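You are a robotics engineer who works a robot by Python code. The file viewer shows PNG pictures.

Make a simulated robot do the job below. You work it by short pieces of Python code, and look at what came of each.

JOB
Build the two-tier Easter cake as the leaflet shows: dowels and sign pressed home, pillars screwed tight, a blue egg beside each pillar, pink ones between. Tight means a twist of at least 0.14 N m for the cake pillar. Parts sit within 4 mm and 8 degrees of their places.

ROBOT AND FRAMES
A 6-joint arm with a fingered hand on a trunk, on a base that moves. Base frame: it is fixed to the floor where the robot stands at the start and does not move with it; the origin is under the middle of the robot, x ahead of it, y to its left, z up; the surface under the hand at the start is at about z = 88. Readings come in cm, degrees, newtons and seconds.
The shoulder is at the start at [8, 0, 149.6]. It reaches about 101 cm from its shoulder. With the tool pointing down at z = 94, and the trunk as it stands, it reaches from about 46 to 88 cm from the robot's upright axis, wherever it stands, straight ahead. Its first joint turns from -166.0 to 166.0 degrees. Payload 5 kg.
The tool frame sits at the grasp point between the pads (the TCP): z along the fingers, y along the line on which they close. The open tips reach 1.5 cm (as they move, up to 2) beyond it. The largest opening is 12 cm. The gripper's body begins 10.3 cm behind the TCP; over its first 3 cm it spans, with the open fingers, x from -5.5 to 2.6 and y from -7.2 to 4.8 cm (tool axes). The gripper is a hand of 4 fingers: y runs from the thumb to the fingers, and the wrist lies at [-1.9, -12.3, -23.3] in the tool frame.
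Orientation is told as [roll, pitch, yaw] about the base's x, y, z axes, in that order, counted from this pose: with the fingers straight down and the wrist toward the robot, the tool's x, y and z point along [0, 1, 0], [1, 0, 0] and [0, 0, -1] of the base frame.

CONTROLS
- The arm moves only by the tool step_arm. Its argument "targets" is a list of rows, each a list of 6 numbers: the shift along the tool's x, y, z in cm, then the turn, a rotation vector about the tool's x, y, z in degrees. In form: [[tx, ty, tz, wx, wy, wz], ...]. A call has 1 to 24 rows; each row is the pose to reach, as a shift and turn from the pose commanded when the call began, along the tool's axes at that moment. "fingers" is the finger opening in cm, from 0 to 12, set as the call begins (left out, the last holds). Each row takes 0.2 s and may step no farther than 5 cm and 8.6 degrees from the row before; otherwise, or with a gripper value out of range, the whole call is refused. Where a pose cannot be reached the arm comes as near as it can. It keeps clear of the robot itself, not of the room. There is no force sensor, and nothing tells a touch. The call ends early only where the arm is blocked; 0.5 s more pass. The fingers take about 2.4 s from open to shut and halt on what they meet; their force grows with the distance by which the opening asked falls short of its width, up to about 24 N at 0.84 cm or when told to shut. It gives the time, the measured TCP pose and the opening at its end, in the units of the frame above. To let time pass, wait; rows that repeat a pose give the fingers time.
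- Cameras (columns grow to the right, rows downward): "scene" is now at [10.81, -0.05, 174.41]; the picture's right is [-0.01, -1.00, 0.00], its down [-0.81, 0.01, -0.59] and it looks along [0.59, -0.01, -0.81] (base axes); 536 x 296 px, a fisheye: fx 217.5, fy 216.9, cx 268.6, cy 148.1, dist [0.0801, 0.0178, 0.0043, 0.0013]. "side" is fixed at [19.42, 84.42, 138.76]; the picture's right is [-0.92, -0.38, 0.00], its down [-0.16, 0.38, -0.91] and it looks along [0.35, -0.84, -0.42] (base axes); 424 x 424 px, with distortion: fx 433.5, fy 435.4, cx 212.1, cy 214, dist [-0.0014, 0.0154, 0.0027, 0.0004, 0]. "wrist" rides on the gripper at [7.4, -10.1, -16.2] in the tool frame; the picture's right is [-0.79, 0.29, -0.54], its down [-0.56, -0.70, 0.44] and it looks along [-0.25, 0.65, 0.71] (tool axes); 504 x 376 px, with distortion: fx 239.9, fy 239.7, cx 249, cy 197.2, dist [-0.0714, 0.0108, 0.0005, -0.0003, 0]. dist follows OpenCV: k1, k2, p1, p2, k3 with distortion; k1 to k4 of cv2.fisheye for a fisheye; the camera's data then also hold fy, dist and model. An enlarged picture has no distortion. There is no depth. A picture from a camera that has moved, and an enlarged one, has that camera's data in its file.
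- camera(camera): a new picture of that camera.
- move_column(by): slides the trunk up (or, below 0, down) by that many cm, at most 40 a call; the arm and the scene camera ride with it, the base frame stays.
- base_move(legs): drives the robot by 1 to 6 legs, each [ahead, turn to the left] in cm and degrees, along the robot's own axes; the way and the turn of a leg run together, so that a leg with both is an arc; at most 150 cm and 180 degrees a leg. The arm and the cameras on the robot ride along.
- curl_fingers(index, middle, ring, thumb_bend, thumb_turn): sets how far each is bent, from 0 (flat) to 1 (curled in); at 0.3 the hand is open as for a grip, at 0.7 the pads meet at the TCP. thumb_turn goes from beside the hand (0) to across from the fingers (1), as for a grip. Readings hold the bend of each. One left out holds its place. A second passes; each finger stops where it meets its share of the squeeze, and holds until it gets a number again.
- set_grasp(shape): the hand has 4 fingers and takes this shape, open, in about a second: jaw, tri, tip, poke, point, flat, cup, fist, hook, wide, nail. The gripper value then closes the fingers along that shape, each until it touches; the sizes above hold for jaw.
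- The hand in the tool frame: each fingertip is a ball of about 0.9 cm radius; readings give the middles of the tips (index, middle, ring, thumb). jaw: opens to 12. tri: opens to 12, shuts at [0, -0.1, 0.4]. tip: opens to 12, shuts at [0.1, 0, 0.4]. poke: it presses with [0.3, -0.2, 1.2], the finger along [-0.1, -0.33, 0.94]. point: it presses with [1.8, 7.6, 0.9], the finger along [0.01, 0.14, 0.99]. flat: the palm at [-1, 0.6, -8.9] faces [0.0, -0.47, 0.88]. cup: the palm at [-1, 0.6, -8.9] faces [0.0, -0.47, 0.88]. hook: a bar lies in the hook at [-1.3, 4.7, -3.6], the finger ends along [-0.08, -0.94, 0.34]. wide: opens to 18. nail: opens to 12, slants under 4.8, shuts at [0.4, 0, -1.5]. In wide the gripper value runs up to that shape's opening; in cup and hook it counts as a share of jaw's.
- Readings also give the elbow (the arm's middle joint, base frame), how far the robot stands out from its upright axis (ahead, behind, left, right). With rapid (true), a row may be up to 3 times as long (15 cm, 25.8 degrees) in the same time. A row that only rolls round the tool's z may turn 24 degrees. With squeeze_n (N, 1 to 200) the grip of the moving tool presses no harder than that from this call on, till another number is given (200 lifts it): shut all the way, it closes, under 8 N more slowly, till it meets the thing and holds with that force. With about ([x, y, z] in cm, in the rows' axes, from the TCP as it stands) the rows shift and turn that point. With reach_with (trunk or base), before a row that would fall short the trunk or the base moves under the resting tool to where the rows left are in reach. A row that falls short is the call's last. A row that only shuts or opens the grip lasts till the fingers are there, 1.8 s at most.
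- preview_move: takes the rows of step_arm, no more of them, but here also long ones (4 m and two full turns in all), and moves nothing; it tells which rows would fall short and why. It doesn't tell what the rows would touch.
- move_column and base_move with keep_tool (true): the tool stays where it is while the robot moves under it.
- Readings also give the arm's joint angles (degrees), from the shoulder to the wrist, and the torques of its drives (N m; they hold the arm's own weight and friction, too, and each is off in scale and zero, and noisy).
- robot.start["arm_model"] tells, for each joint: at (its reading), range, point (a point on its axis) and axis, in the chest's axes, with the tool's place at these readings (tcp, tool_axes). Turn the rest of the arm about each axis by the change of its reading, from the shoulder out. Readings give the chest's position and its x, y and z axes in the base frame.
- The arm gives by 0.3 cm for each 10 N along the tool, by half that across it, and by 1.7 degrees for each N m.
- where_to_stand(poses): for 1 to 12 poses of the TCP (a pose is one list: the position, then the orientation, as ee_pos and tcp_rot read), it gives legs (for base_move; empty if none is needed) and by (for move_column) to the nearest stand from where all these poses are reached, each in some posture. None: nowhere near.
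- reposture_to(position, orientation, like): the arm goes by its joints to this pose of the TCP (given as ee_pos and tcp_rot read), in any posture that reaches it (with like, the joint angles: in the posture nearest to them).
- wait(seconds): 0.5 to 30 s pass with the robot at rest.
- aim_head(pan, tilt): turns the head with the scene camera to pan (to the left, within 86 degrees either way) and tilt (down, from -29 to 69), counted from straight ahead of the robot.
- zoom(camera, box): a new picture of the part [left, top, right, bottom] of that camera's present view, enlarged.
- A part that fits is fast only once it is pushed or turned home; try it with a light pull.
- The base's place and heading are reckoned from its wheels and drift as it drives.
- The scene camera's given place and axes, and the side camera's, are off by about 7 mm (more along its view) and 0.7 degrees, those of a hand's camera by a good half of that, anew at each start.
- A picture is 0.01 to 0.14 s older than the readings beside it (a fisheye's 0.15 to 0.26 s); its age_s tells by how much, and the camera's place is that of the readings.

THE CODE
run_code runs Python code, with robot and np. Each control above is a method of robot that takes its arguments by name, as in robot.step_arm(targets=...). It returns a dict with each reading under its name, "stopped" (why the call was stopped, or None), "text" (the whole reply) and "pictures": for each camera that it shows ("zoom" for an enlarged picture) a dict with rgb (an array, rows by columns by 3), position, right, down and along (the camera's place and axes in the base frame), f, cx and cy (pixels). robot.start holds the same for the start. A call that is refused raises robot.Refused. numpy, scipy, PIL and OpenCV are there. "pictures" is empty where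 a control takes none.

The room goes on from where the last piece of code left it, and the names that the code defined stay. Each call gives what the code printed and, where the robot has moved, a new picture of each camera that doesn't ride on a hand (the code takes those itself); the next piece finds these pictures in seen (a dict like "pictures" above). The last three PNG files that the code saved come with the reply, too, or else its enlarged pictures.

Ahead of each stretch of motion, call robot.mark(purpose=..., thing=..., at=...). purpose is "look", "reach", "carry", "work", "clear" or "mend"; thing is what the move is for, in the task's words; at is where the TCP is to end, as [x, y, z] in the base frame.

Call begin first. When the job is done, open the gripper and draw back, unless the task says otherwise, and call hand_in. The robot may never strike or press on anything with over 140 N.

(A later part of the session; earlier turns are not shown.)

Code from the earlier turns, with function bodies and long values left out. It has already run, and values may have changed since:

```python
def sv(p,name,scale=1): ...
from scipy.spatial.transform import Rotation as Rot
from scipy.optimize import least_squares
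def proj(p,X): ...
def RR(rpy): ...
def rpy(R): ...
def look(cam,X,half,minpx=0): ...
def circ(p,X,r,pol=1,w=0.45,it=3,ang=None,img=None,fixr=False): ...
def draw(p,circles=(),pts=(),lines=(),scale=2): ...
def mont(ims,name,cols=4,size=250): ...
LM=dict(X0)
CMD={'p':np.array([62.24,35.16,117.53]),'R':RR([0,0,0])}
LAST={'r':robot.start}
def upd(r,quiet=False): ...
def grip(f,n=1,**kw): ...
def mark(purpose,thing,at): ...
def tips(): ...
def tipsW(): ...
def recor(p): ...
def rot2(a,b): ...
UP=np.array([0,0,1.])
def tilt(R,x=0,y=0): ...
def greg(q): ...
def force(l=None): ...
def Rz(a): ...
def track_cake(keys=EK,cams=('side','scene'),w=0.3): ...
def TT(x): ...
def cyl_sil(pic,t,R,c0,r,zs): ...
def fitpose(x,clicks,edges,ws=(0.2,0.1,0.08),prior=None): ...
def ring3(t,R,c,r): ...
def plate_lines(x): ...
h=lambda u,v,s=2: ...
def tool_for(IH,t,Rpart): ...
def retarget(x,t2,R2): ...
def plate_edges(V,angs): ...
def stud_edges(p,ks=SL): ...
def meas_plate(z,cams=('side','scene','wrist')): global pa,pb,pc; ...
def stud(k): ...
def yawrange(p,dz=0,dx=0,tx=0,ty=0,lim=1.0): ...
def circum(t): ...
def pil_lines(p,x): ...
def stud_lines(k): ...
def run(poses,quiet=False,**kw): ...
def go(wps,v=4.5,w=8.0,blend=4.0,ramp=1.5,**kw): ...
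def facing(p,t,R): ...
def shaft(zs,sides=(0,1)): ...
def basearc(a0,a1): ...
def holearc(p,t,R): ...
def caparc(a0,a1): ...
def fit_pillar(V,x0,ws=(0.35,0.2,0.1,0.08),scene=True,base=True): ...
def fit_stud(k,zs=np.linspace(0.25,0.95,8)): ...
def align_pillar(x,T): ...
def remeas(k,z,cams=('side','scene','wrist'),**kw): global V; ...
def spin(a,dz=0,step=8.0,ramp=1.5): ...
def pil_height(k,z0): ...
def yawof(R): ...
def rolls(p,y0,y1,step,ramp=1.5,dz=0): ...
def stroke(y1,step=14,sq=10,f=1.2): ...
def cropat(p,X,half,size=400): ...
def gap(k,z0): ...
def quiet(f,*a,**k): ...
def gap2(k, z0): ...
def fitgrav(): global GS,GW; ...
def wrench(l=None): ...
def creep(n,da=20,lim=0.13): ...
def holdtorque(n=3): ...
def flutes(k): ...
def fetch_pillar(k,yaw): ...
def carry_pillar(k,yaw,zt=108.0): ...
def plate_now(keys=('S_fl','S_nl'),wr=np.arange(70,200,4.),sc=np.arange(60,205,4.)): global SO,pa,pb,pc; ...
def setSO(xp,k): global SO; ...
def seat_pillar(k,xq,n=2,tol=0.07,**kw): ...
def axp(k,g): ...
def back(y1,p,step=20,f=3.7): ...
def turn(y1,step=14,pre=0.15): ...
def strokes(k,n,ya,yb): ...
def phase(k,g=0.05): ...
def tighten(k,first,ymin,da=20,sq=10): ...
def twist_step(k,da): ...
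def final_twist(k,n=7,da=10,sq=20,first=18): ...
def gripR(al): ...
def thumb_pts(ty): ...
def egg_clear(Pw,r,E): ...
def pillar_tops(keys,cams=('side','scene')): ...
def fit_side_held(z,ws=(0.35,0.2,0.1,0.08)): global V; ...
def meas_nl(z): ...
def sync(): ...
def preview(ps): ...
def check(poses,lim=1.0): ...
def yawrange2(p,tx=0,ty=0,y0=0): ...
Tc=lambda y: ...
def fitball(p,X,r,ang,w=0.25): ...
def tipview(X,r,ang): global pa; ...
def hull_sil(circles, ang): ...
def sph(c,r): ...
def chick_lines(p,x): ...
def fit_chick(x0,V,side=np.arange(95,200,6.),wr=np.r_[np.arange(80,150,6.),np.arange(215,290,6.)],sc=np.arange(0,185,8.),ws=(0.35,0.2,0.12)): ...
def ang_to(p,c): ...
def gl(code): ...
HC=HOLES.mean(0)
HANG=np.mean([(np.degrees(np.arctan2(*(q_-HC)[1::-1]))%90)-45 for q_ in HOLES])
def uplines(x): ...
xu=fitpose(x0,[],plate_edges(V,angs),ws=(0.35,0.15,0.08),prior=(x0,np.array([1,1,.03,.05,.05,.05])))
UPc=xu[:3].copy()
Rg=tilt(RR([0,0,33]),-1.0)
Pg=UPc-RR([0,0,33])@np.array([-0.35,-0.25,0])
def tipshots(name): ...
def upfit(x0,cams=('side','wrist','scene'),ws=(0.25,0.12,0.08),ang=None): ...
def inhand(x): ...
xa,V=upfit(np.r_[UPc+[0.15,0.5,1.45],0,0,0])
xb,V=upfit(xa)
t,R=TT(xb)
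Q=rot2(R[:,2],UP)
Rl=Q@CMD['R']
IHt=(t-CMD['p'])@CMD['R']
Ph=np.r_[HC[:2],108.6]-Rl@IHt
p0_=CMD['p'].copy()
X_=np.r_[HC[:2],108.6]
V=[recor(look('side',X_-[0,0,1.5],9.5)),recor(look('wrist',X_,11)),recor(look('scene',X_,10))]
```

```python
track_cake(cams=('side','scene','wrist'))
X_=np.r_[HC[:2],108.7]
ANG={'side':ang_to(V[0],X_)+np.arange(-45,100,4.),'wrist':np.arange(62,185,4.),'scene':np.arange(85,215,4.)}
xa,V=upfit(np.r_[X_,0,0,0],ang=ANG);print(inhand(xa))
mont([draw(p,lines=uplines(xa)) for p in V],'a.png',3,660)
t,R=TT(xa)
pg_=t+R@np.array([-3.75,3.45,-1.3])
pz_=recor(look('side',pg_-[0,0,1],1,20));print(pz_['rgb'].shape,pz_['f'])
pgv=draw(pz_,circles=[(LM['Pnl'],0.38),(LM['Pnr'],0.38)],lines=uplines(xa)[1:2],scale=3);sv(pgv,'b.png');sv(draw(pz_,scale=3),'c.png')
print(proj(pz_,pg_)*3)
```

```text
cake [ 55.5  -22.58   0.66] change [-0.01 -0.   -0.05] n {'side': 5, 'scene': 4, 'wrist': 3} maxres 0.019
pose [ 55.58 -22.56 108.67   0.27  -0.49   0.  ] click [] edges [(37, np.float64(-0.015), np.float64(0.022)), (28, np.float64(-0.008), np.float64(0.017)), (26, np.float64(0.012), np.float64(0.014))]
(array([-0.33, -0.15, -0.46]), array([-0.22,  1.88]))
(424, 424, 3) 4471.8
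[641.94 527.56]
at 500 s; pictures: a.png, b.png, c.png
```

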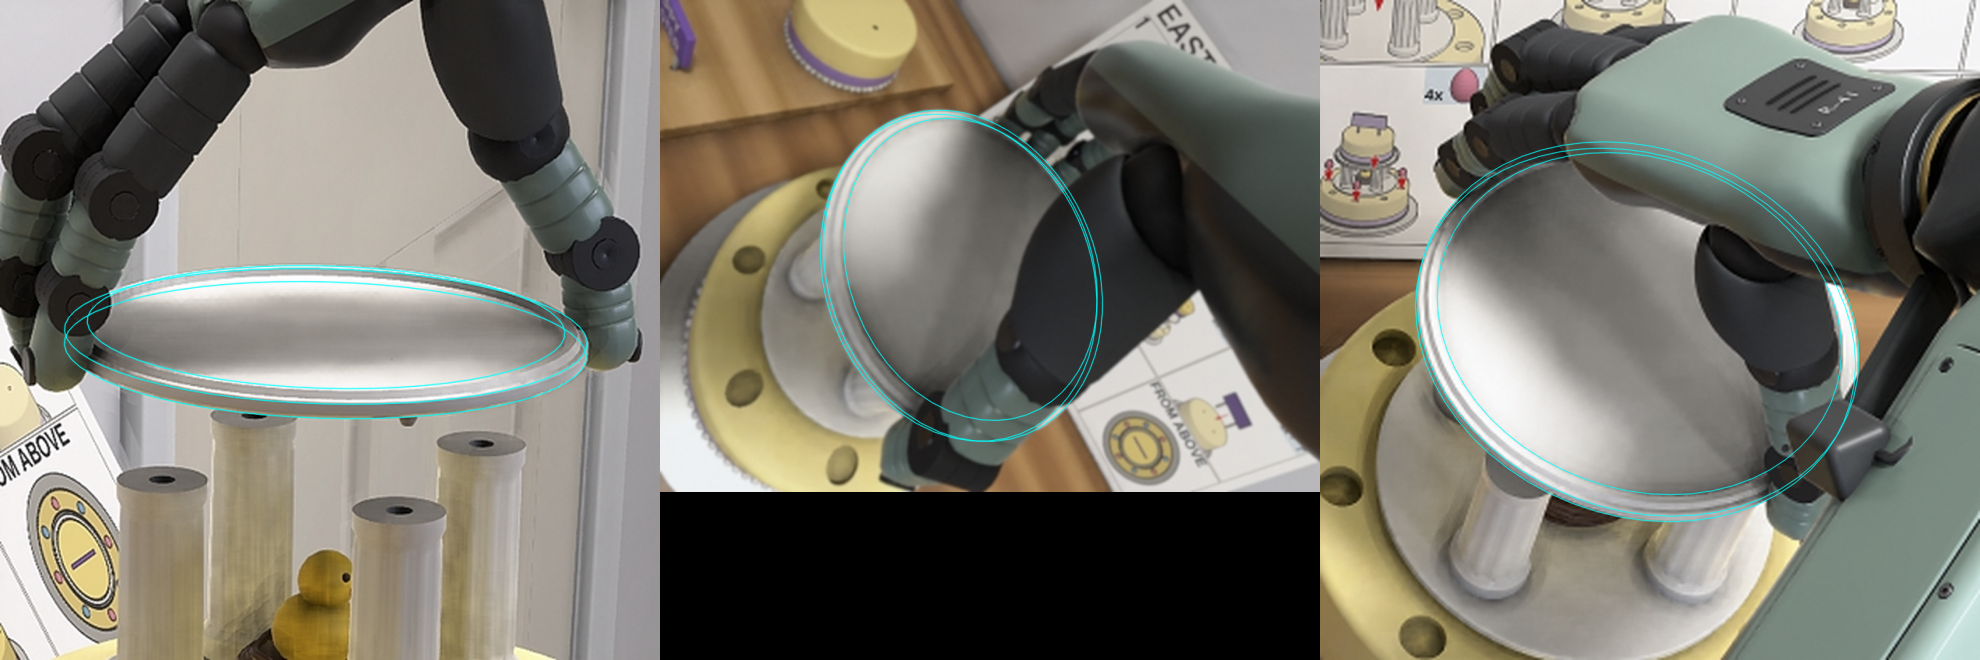

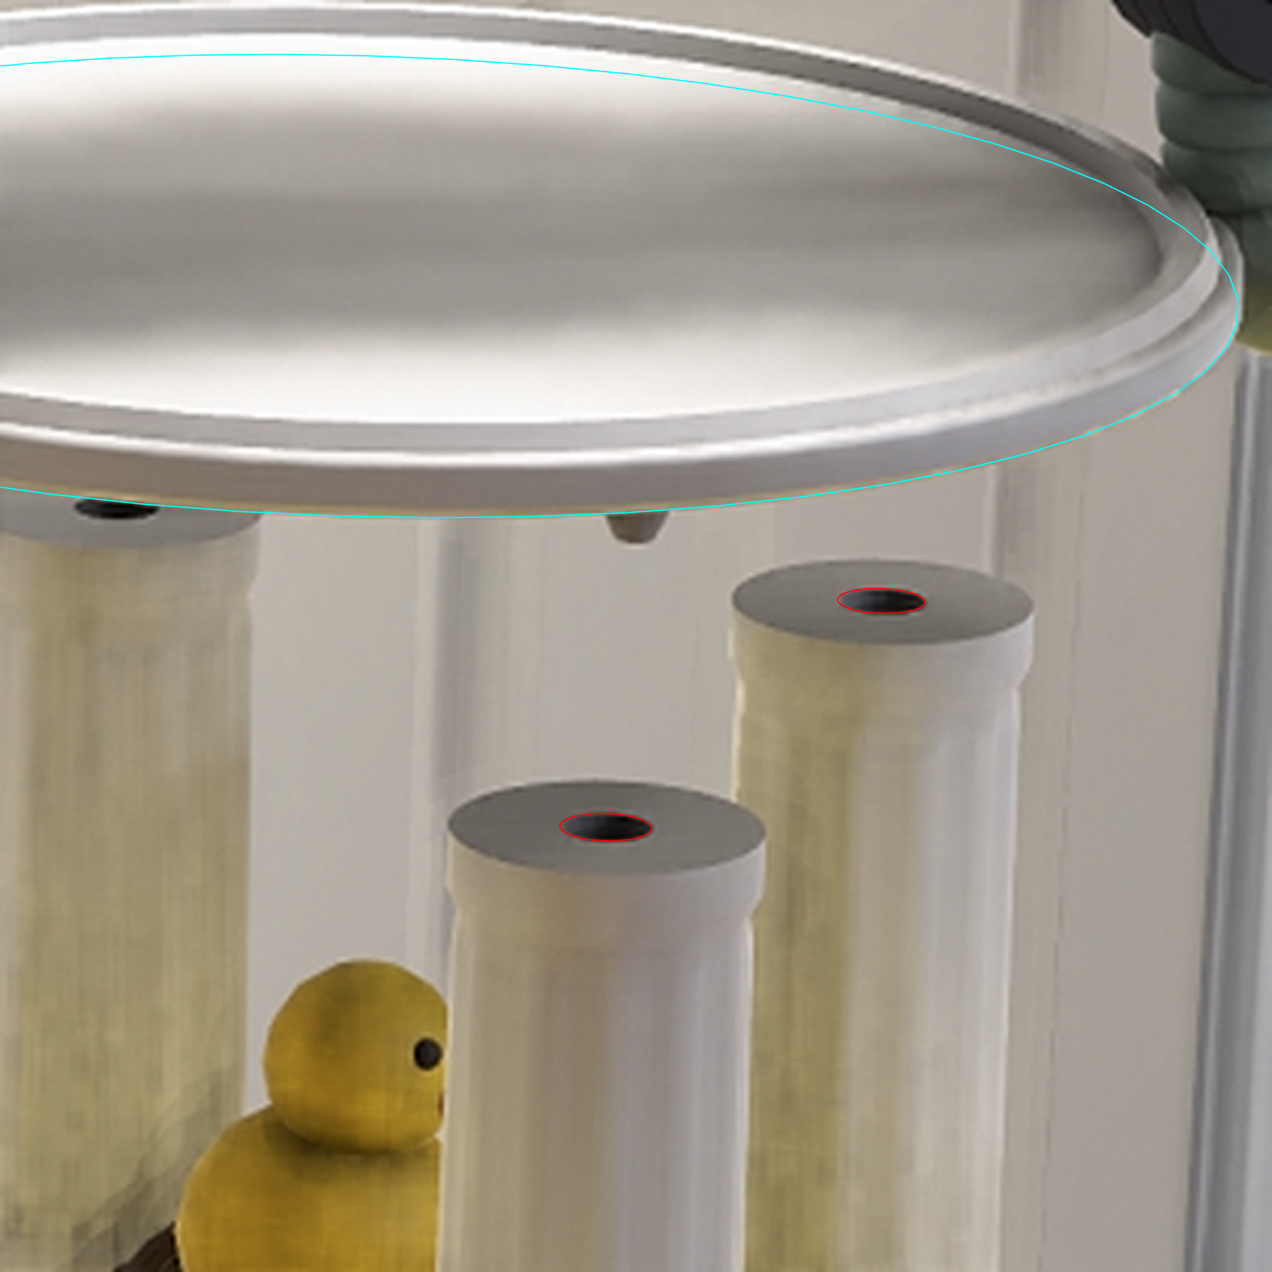

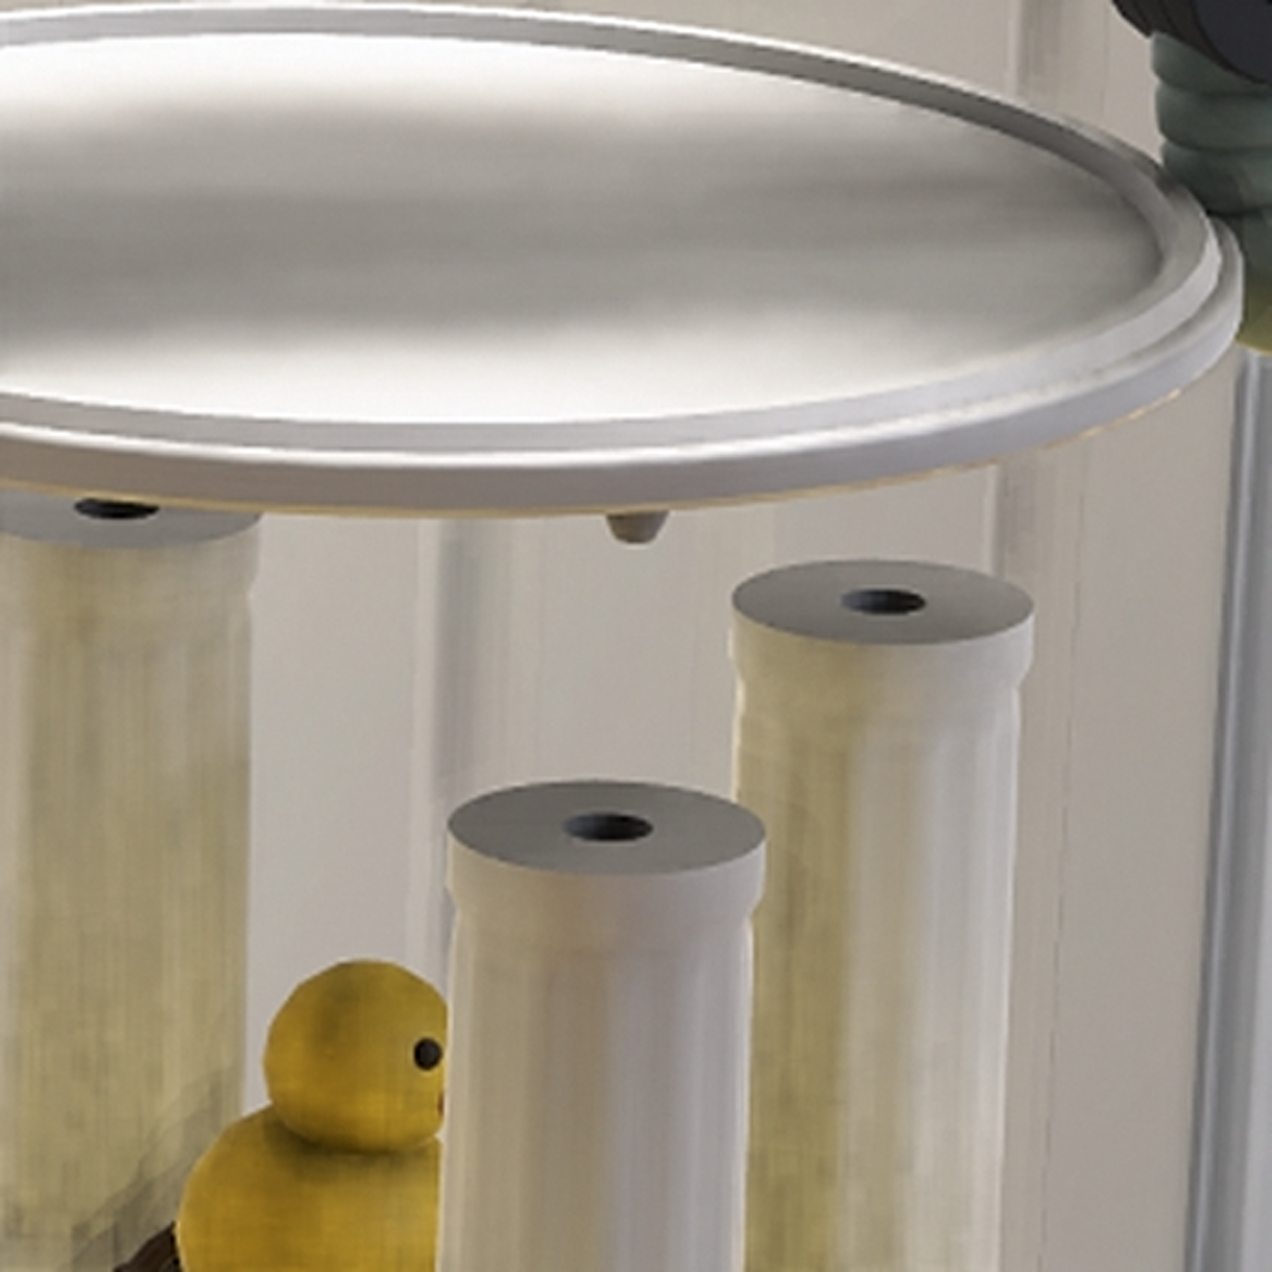

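```python
def pegyaw(x,p,uv):
    t,R=TT(x)
    s=least_squares(lambda a:proj(p,t+R@Rz(a[0])@np.array([-3.6,3.6,-a[1]]))-uv,[0,1.35]);return s.x
py_=pegyaw(xa,pz_,h(636.5-2,538,3));print('peg yaw,depth',py_,'holes',HANG)
t,R=TT(xa);Rpl=R@Rz(py_[0]);xa2=np.r_[t,np.degrees(Rot.from_matrix(Rpl).as_rotvec())]
Pt,Rt=retarget(xa2,np.r_[HC[:2],104.84+py_[1]+0.45],Rz(HANG))
print(Pt-CMD['p'],rpy(Rt))
go([(Pt+[0,0,0.6],Rt,1.0),(Pt,Rt,0.7)],blend=0.5)
X_=np.r_[HC[:2],104.84+py_[1]+0.45]
track_cake(cams=('side','scene','wrist'))
xb,V=upfit(np.r_[X_,0,0,0],ang=ANG,ws=(0.2,0.1,0.08));print(inhand(xb),'off',xb[:3]-X_)
mont([draw(p,lines=uplines(xb)) for p in V],'a.png',3,660)
pz_=recor(look('side',LM['Pnl']+[0,0,.5],1,20));sv(draw(pz_,circles=[(LM['Pnl'],0.38)],lines=uplines(xb)[1:2]+[[LM['Pnl'],LM['Pnl']+[0,0,1.5]]],scale=3),'b.png')
print(tips())
```

```text
peg yaw,depth [1.57 1.37] holes -1.4970797027364267
[-0.05 -0.03 -2.01] [-0.22 -1.88 29.94]
t 500.9 ee [55.61, -22.23, 106.21] [-0.7, -2.0, 30.2] d [ 0.12 -0.01  0.  ] [-0.35 -0.35  0.24] w 14.34 
cake [ 55.5  -22.58   0.64] change [-0.   -0.   -0.02] n {'side': 3, 'scene': 3, 'wrist': 3} maxres 0.021
pose [ 55.68 -22.54 106.62  -0.07  -0.32   0.  ] click [] edges [(34, np.float64(-0.018), np.float64(0.022)), (30, np.float64(-0.013), np.float64(0.027)), (25, np.float64(0.021), np.float64(0.024))]
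(array([-0.38,  0.02, -0.41]), array([0.  , 1.64])) off [ 0.18  0.05 -0.05]
[[ 0.83  7.86 -0.18]
 [-1.48  7.88 -0.16]
 [-3.62  7.35  0.  ]
 [ 0.08 -8.29 -0.63]]
at 501 s; pictures: scene, side, a.png, b.png
```

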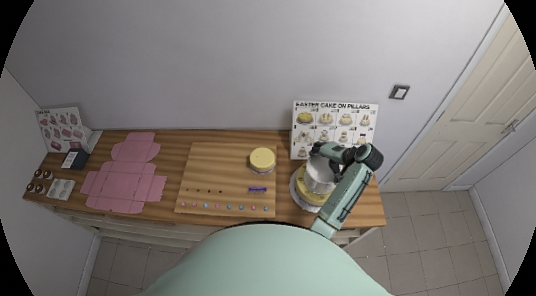

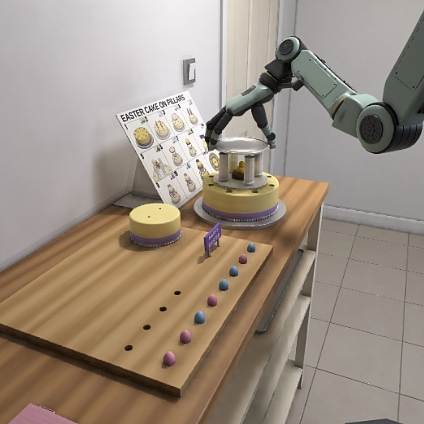

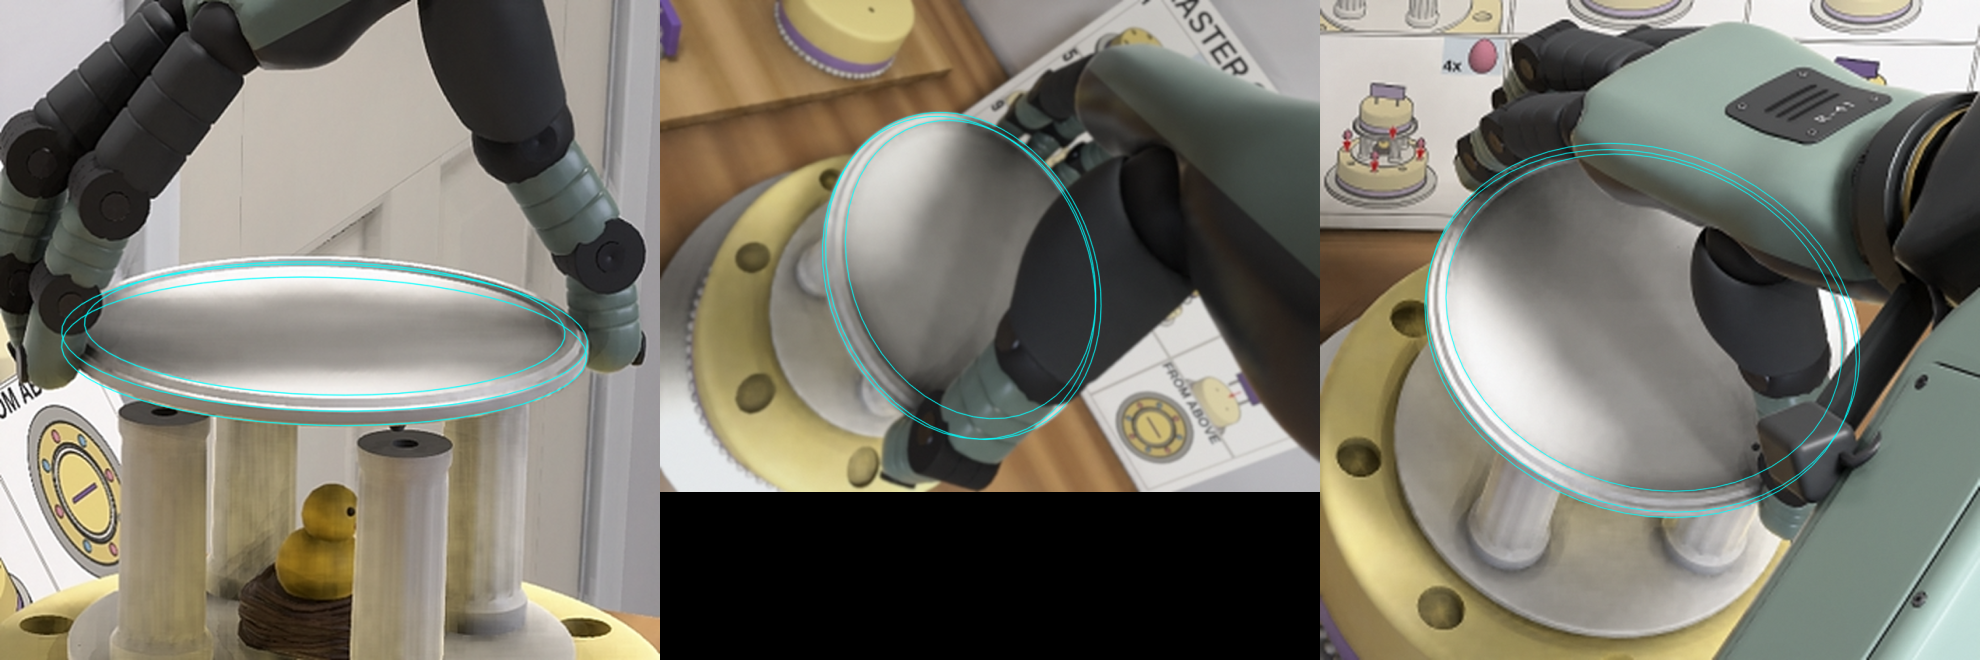

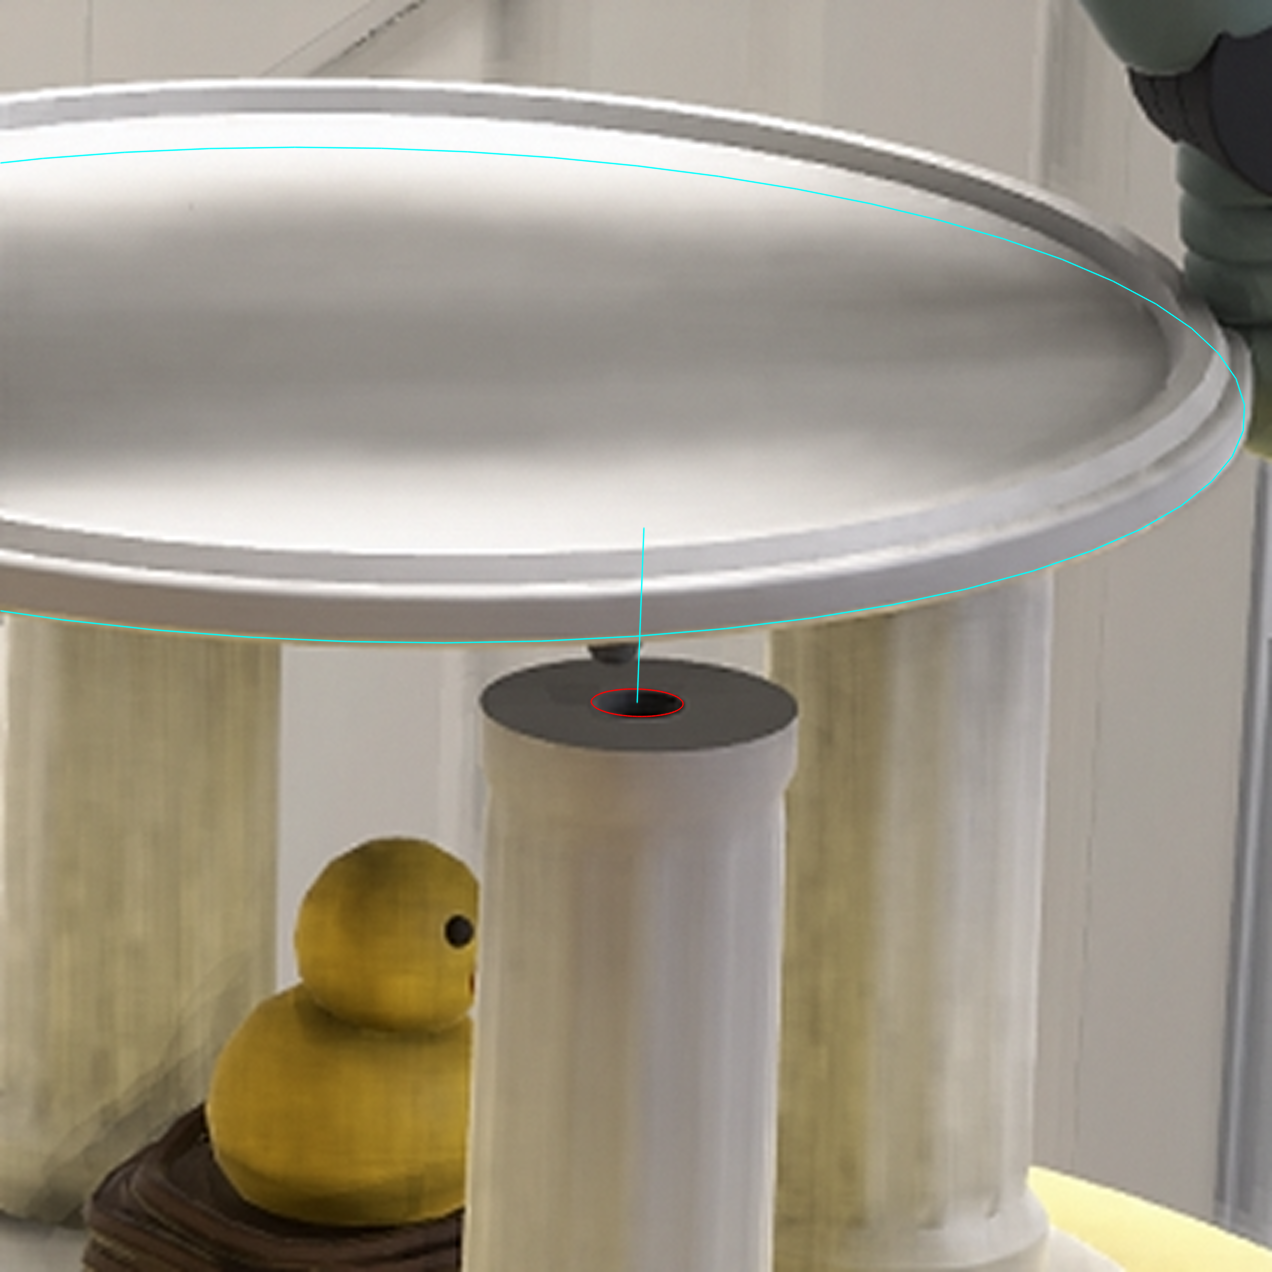

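```python
def farrim(a0):
    def fn(p,t,R):
        th=np.radians(a0+180+np.arange(-55,56,5.));L=np.stack([7.2*np.cos(th),7.2*np.sin(th),0*th+0.27],1)
        c_=R.T@(p['position']-t);Tn=np.stack([-np.sin(th),np.cos(th),0*th],1);n=np.cross(Tn,L-c_);n*=np.sign(n[:,2:3]);return L,n/np.linalg.norm(n,axis=1)[:,None]
    return fn
def upfit2(x0,ws=(0.15,0.1,0.07),ang=None):
    cams=('side','wrist','scene');ang=ang or ANG
    V=[recor(look(c_,x0[:3],{'side':9.5,'wrist':11,'scene':9.5}[c_])) for c_ in cams]
    x=fitpose(x0,[],plate_edges(V,[ang[c_] for c_ in cams])+[(V[0],farrim(ang_to(V[0],x0[:3])))],ws=ws,prior=(x0,np.array([1,1,1,2,2,.05])))
    return x,V
xb,V=upfit2(xb+[0,0,.05,-0.4,0,0]);print('yaw',pegyaw(xb,pz_,h(615-2,659,3)))
t,R=TT(xb);yw=pegyaw(xb,pz_,h(615-2,659,3))[0];xb2=np.r_[t,np.degrees(Rot.from_matrix(R@Rz(yw)).as_rotvec())]
X_=np.r_[HC[:2],104.84+1.37+0.2]
Pt,Rt=retarget(xb2,X_,Rz(HANG));print(Pt-CMD['p'],rpy(Rt))
if np.linalg.norm(Pt-CMD['p'])<0.6 and abs(yw-HANG)<1.5:
    go([(Pt,Rt,0.3)],w=1)
    track_cake(cams=('side','scene','wrist'))
    xc,V=upfit2(np.r_[X_,0,0,0]);print(inhand(xc),'off',xc[:3]-X_)
    mont([draw(p,lines=uplines(xc)) for p in V],'a.png',3,660)
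    pz_=recor(look('side',LM['Pnl']+[0,0,.5],1,20));sv(draw(pz_,circles=[(LM['Pnl'],0.38)],lines=uplines(xc)[1:2]+[[LM['Pnl'],LM['Pnl']+[0,0,1.5]]],scale=3),'b.png')
else: mont([draw(p,lines=uplines(xb)) for p in V],'a.png',3,660)
```

```text
pose [ 55.76 -22.52 106.59  -0.05  -0.84   0.  ] click [] edges [(33, np.float64(-0.01), np.float64(0.024)), (26, np.float64(-0.005), np.float64(0.016)), (21, np.float64(0.014), np.float64(0.019)), (22, np.float64(-0.002), np.float64(0.013))]
yaw [-0.59  1.34]
[-0.25 -0.06 -0.17] [ 0.24 -1.17 29.02]
t 501.7 ee [55.37, -22.49, 106.11] [-0.3, -1.3, 29.4] d [ 0.13 -0.21  0.08] [-0.41 -0.38  0.37] w 14.34 
cake [ 55.51 -22.58   0.68] change [0.   0.   0.04] n {'side': 5, 'scene': 3, 'wrist': 3} maxres 0.017
pose [ 55.52 -22.7  106.47  -0.07  -0.1    0.  ] click [] edges [(28, np.float64(-0.002), np.float64(0.014)), (25, np.float64(0.001), np.float64(0.019)), (20, np.float64(-0.003), np.float64(0.011)), (22, np.float64(0.0), np.float64(0.015))]
(array([-0.5 ,  0.05, -0.44]), array([0.35, 1.12])) off [ 0.01 -0.11  0.06]
at 502 s; pictures: scene, side, a.png, b.png
```

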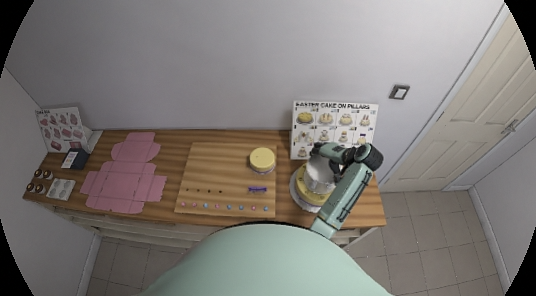

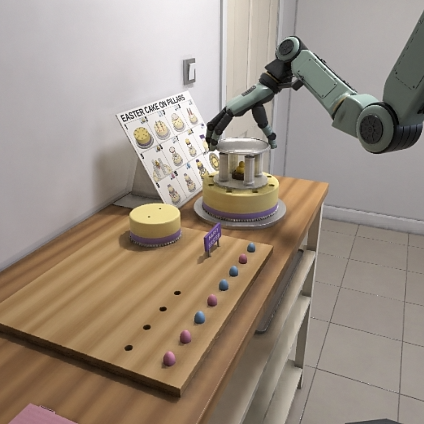

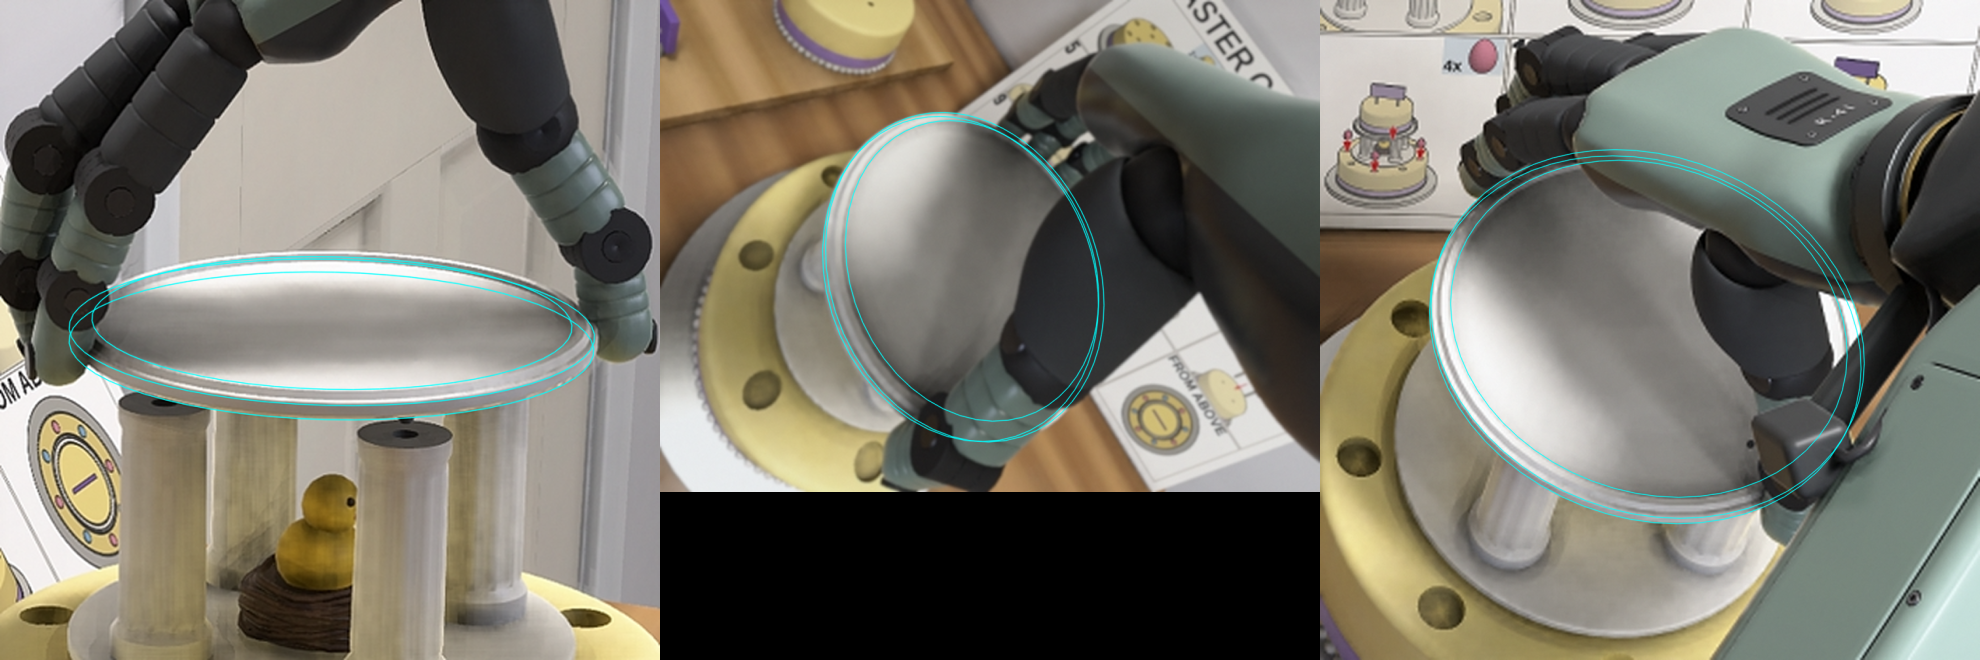

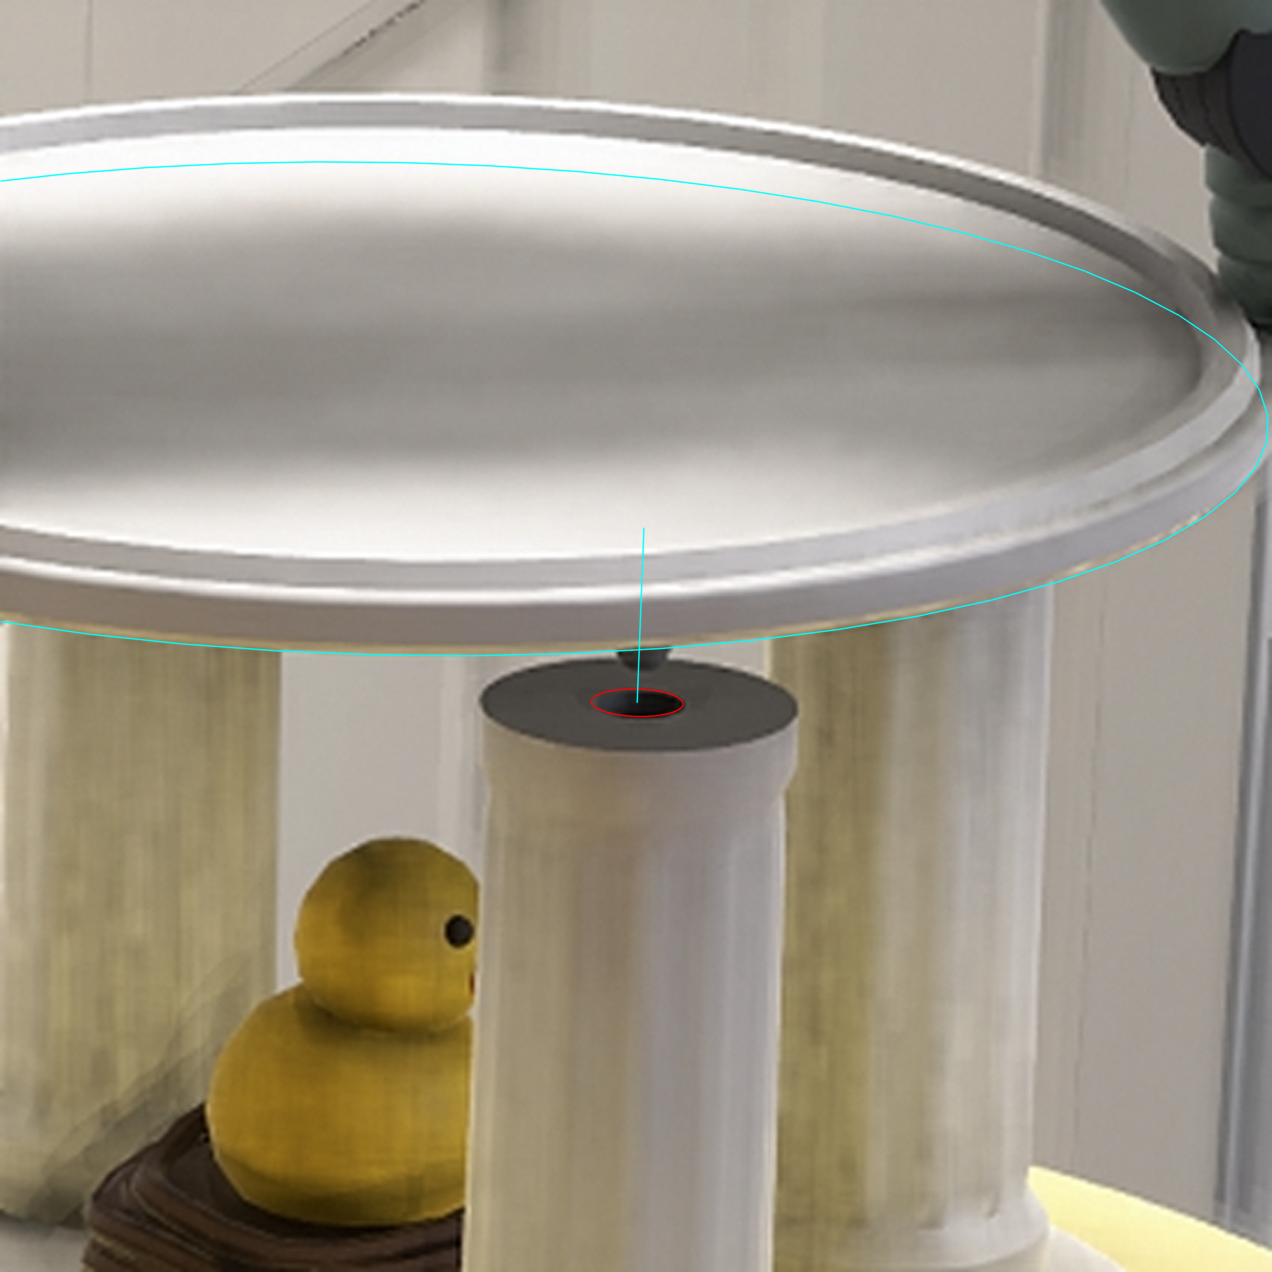

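```python
f0=force()[0]
Pt=CMD['p']+[0,0.09,-0.15]
go([(Pt,None,0.3),(Pt+[0,0,-1.05],None,0.35)],blend=0.05)
print(force()[0]-f0,tips())
X_=np.r_[HC[:2],105.3]
track_cake(cams=('side','scene','wrist'))
xc,V=upfit2(np.r_[X_,0,0,0],ws=(0.25,0.1,0.07));print(inhand(xc),'off',xc[:3]-X_)
mont([draw(p,lines=uplines(xc)) for p in V],'a.png',3,660)
sv(look('side',X_,8.5),'b.png',2.5)
```

```text
t 503.1 ee [55.38, -22.33, 104.89] [-0.3, -1.3, 29.5] d [ 0.14 -0.14  0.06] [-0.41 -0.38  0.47] w 14.34 
[1.47 2.24 2.6 ] [[ 0.83  7.86 -0.18]
 [-1.42  7.9  -0.05]
 [-3.64  7.33 -0.01]
 [ 0.   -8.42 -0.61]]
cake [ 55.51 -22.58   0.68] change [ 0. -0.  0.] n {'side': 3, 'scene': 3, 'wrist': 5} maxres 0.102
pose [ 55.55 -22.58 105.39  -0.73  -0.63   0.  ] click [] edges [(33, np.float64(-0.005), np.float64(0.012)), (23, np.float64(-0.01), np.float64(0.025)), (23, np.float64(0.01), np.float64(0.016)), (22, np.float64(-0.002), np.float64(0.011))]
(array([-0.49,  0.09, -0.55]), array([1.18, 0.97])) off [0.04 0.   0.09]
at 503 s; pictures: scene, side, a.png, b.png
```

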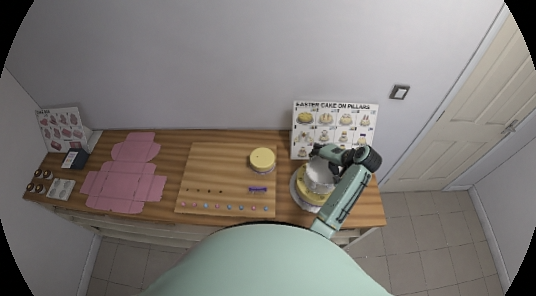

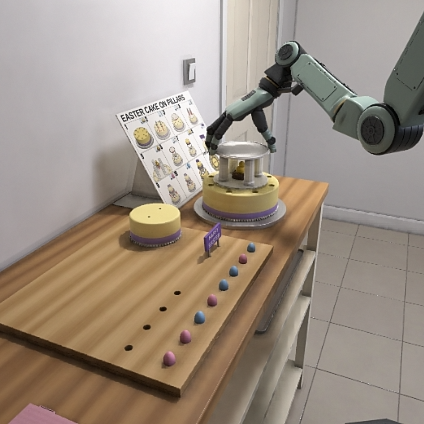

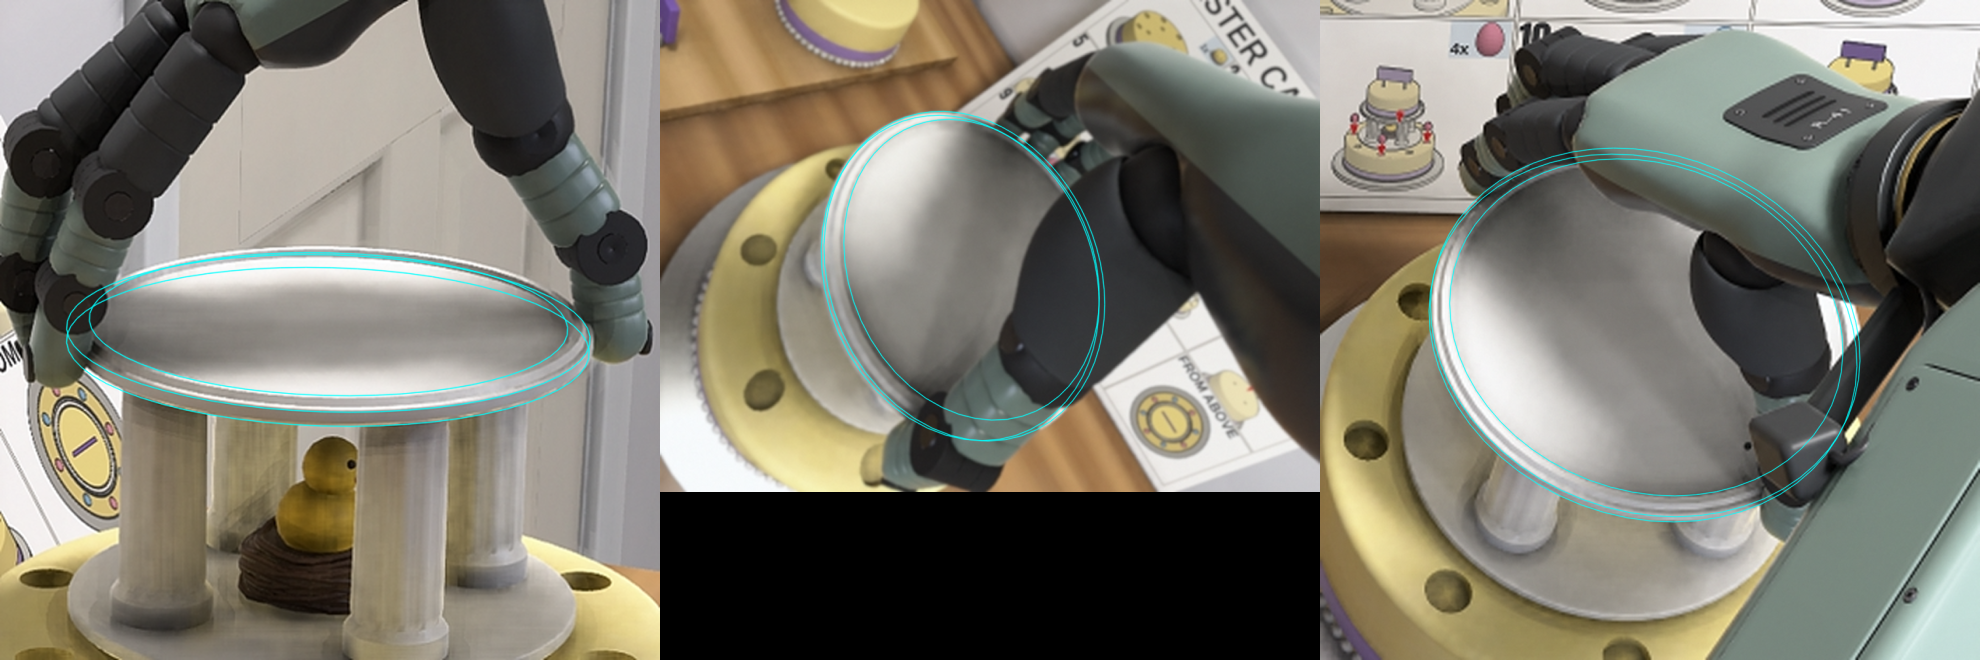

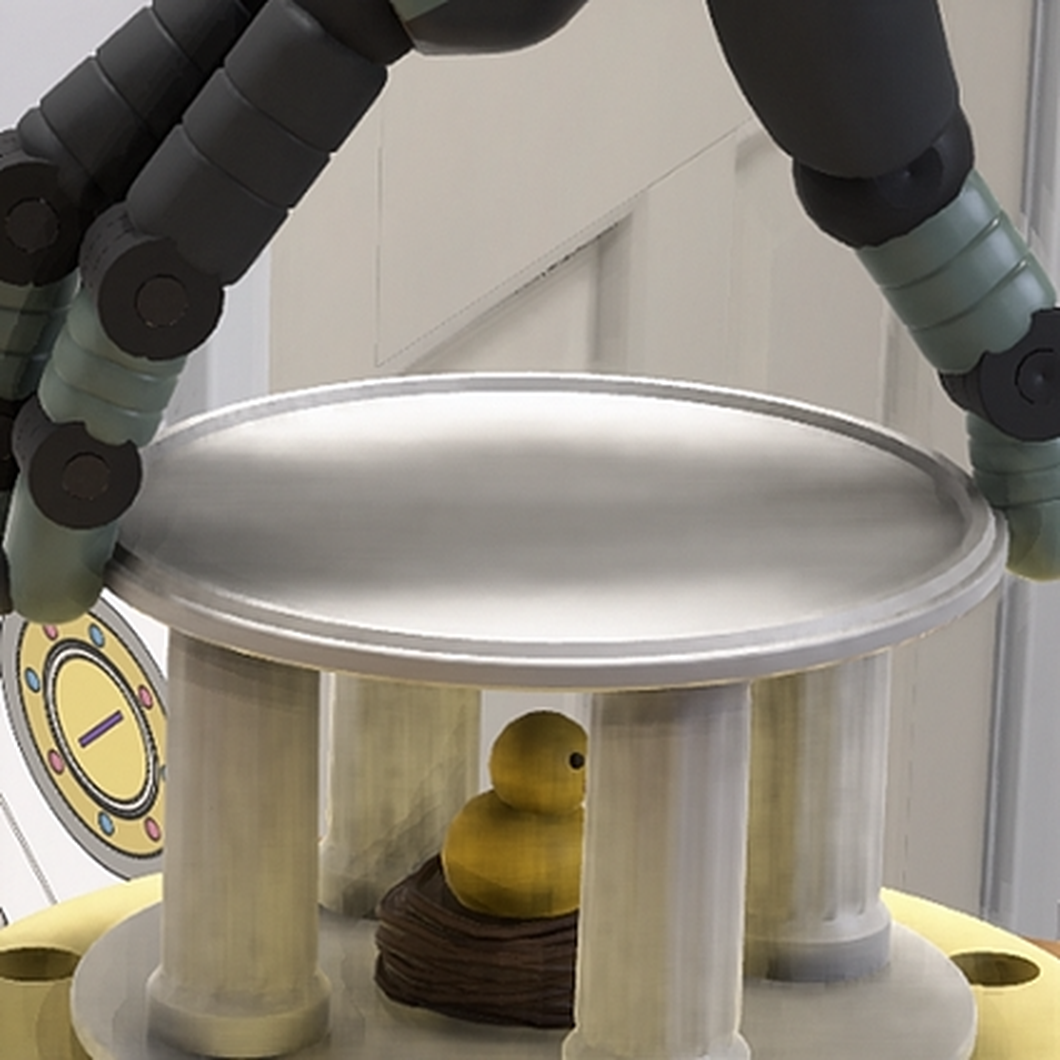

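```python
SC=np.array([68.0,3.21,95.62])
V=[recor(look('side',SC-[0,0,3],8.5)),recor(look('scene',SC-[0,0,3],9))]
for p in V:
    for k_ in ('h1','h2'):
        q_=recor(look(p['cam'],LM[k_],2,{'scene':40,'side':32}[p['cam']]));X_,r_,e_=circ(q_,LM[k_],0.29,w=0.22);print(p['cam'],k_,X_-LM[k_],round(r_,3),round(e_,3))
def sclines(x,r=6.0):
    t,R=TT(x);return [ring3(t,R,[0,0,-0.6],r),ring3(t,R,[0,0,0],r-0.6),ring3(t,R,[0,0,-4.2],r),ring3(t,R,[0,0,-5.7],r+0.35),ring3(t,R,[0,2.5,0],0.29),ring3(t,R,[0,-2.5,0],0.29)]
xs=np.r_[SC,0,0,-1.6]
mont([draw(p,lines=sclines(xs)) for p in V],'a.png',2,900)
```

```text
side h1 [-0.    0.01  0.  ] 0.298 0.009
side h2 [ 0.01 -0.01  0.  ] 0.295 0.008
scene h1 [ 0.01 -0.01  0.  ] 0.29 0.008
scene h2 [-0.    0.02  0.  ] 0.29 0.008
at 503 s; pictures: a.png
```

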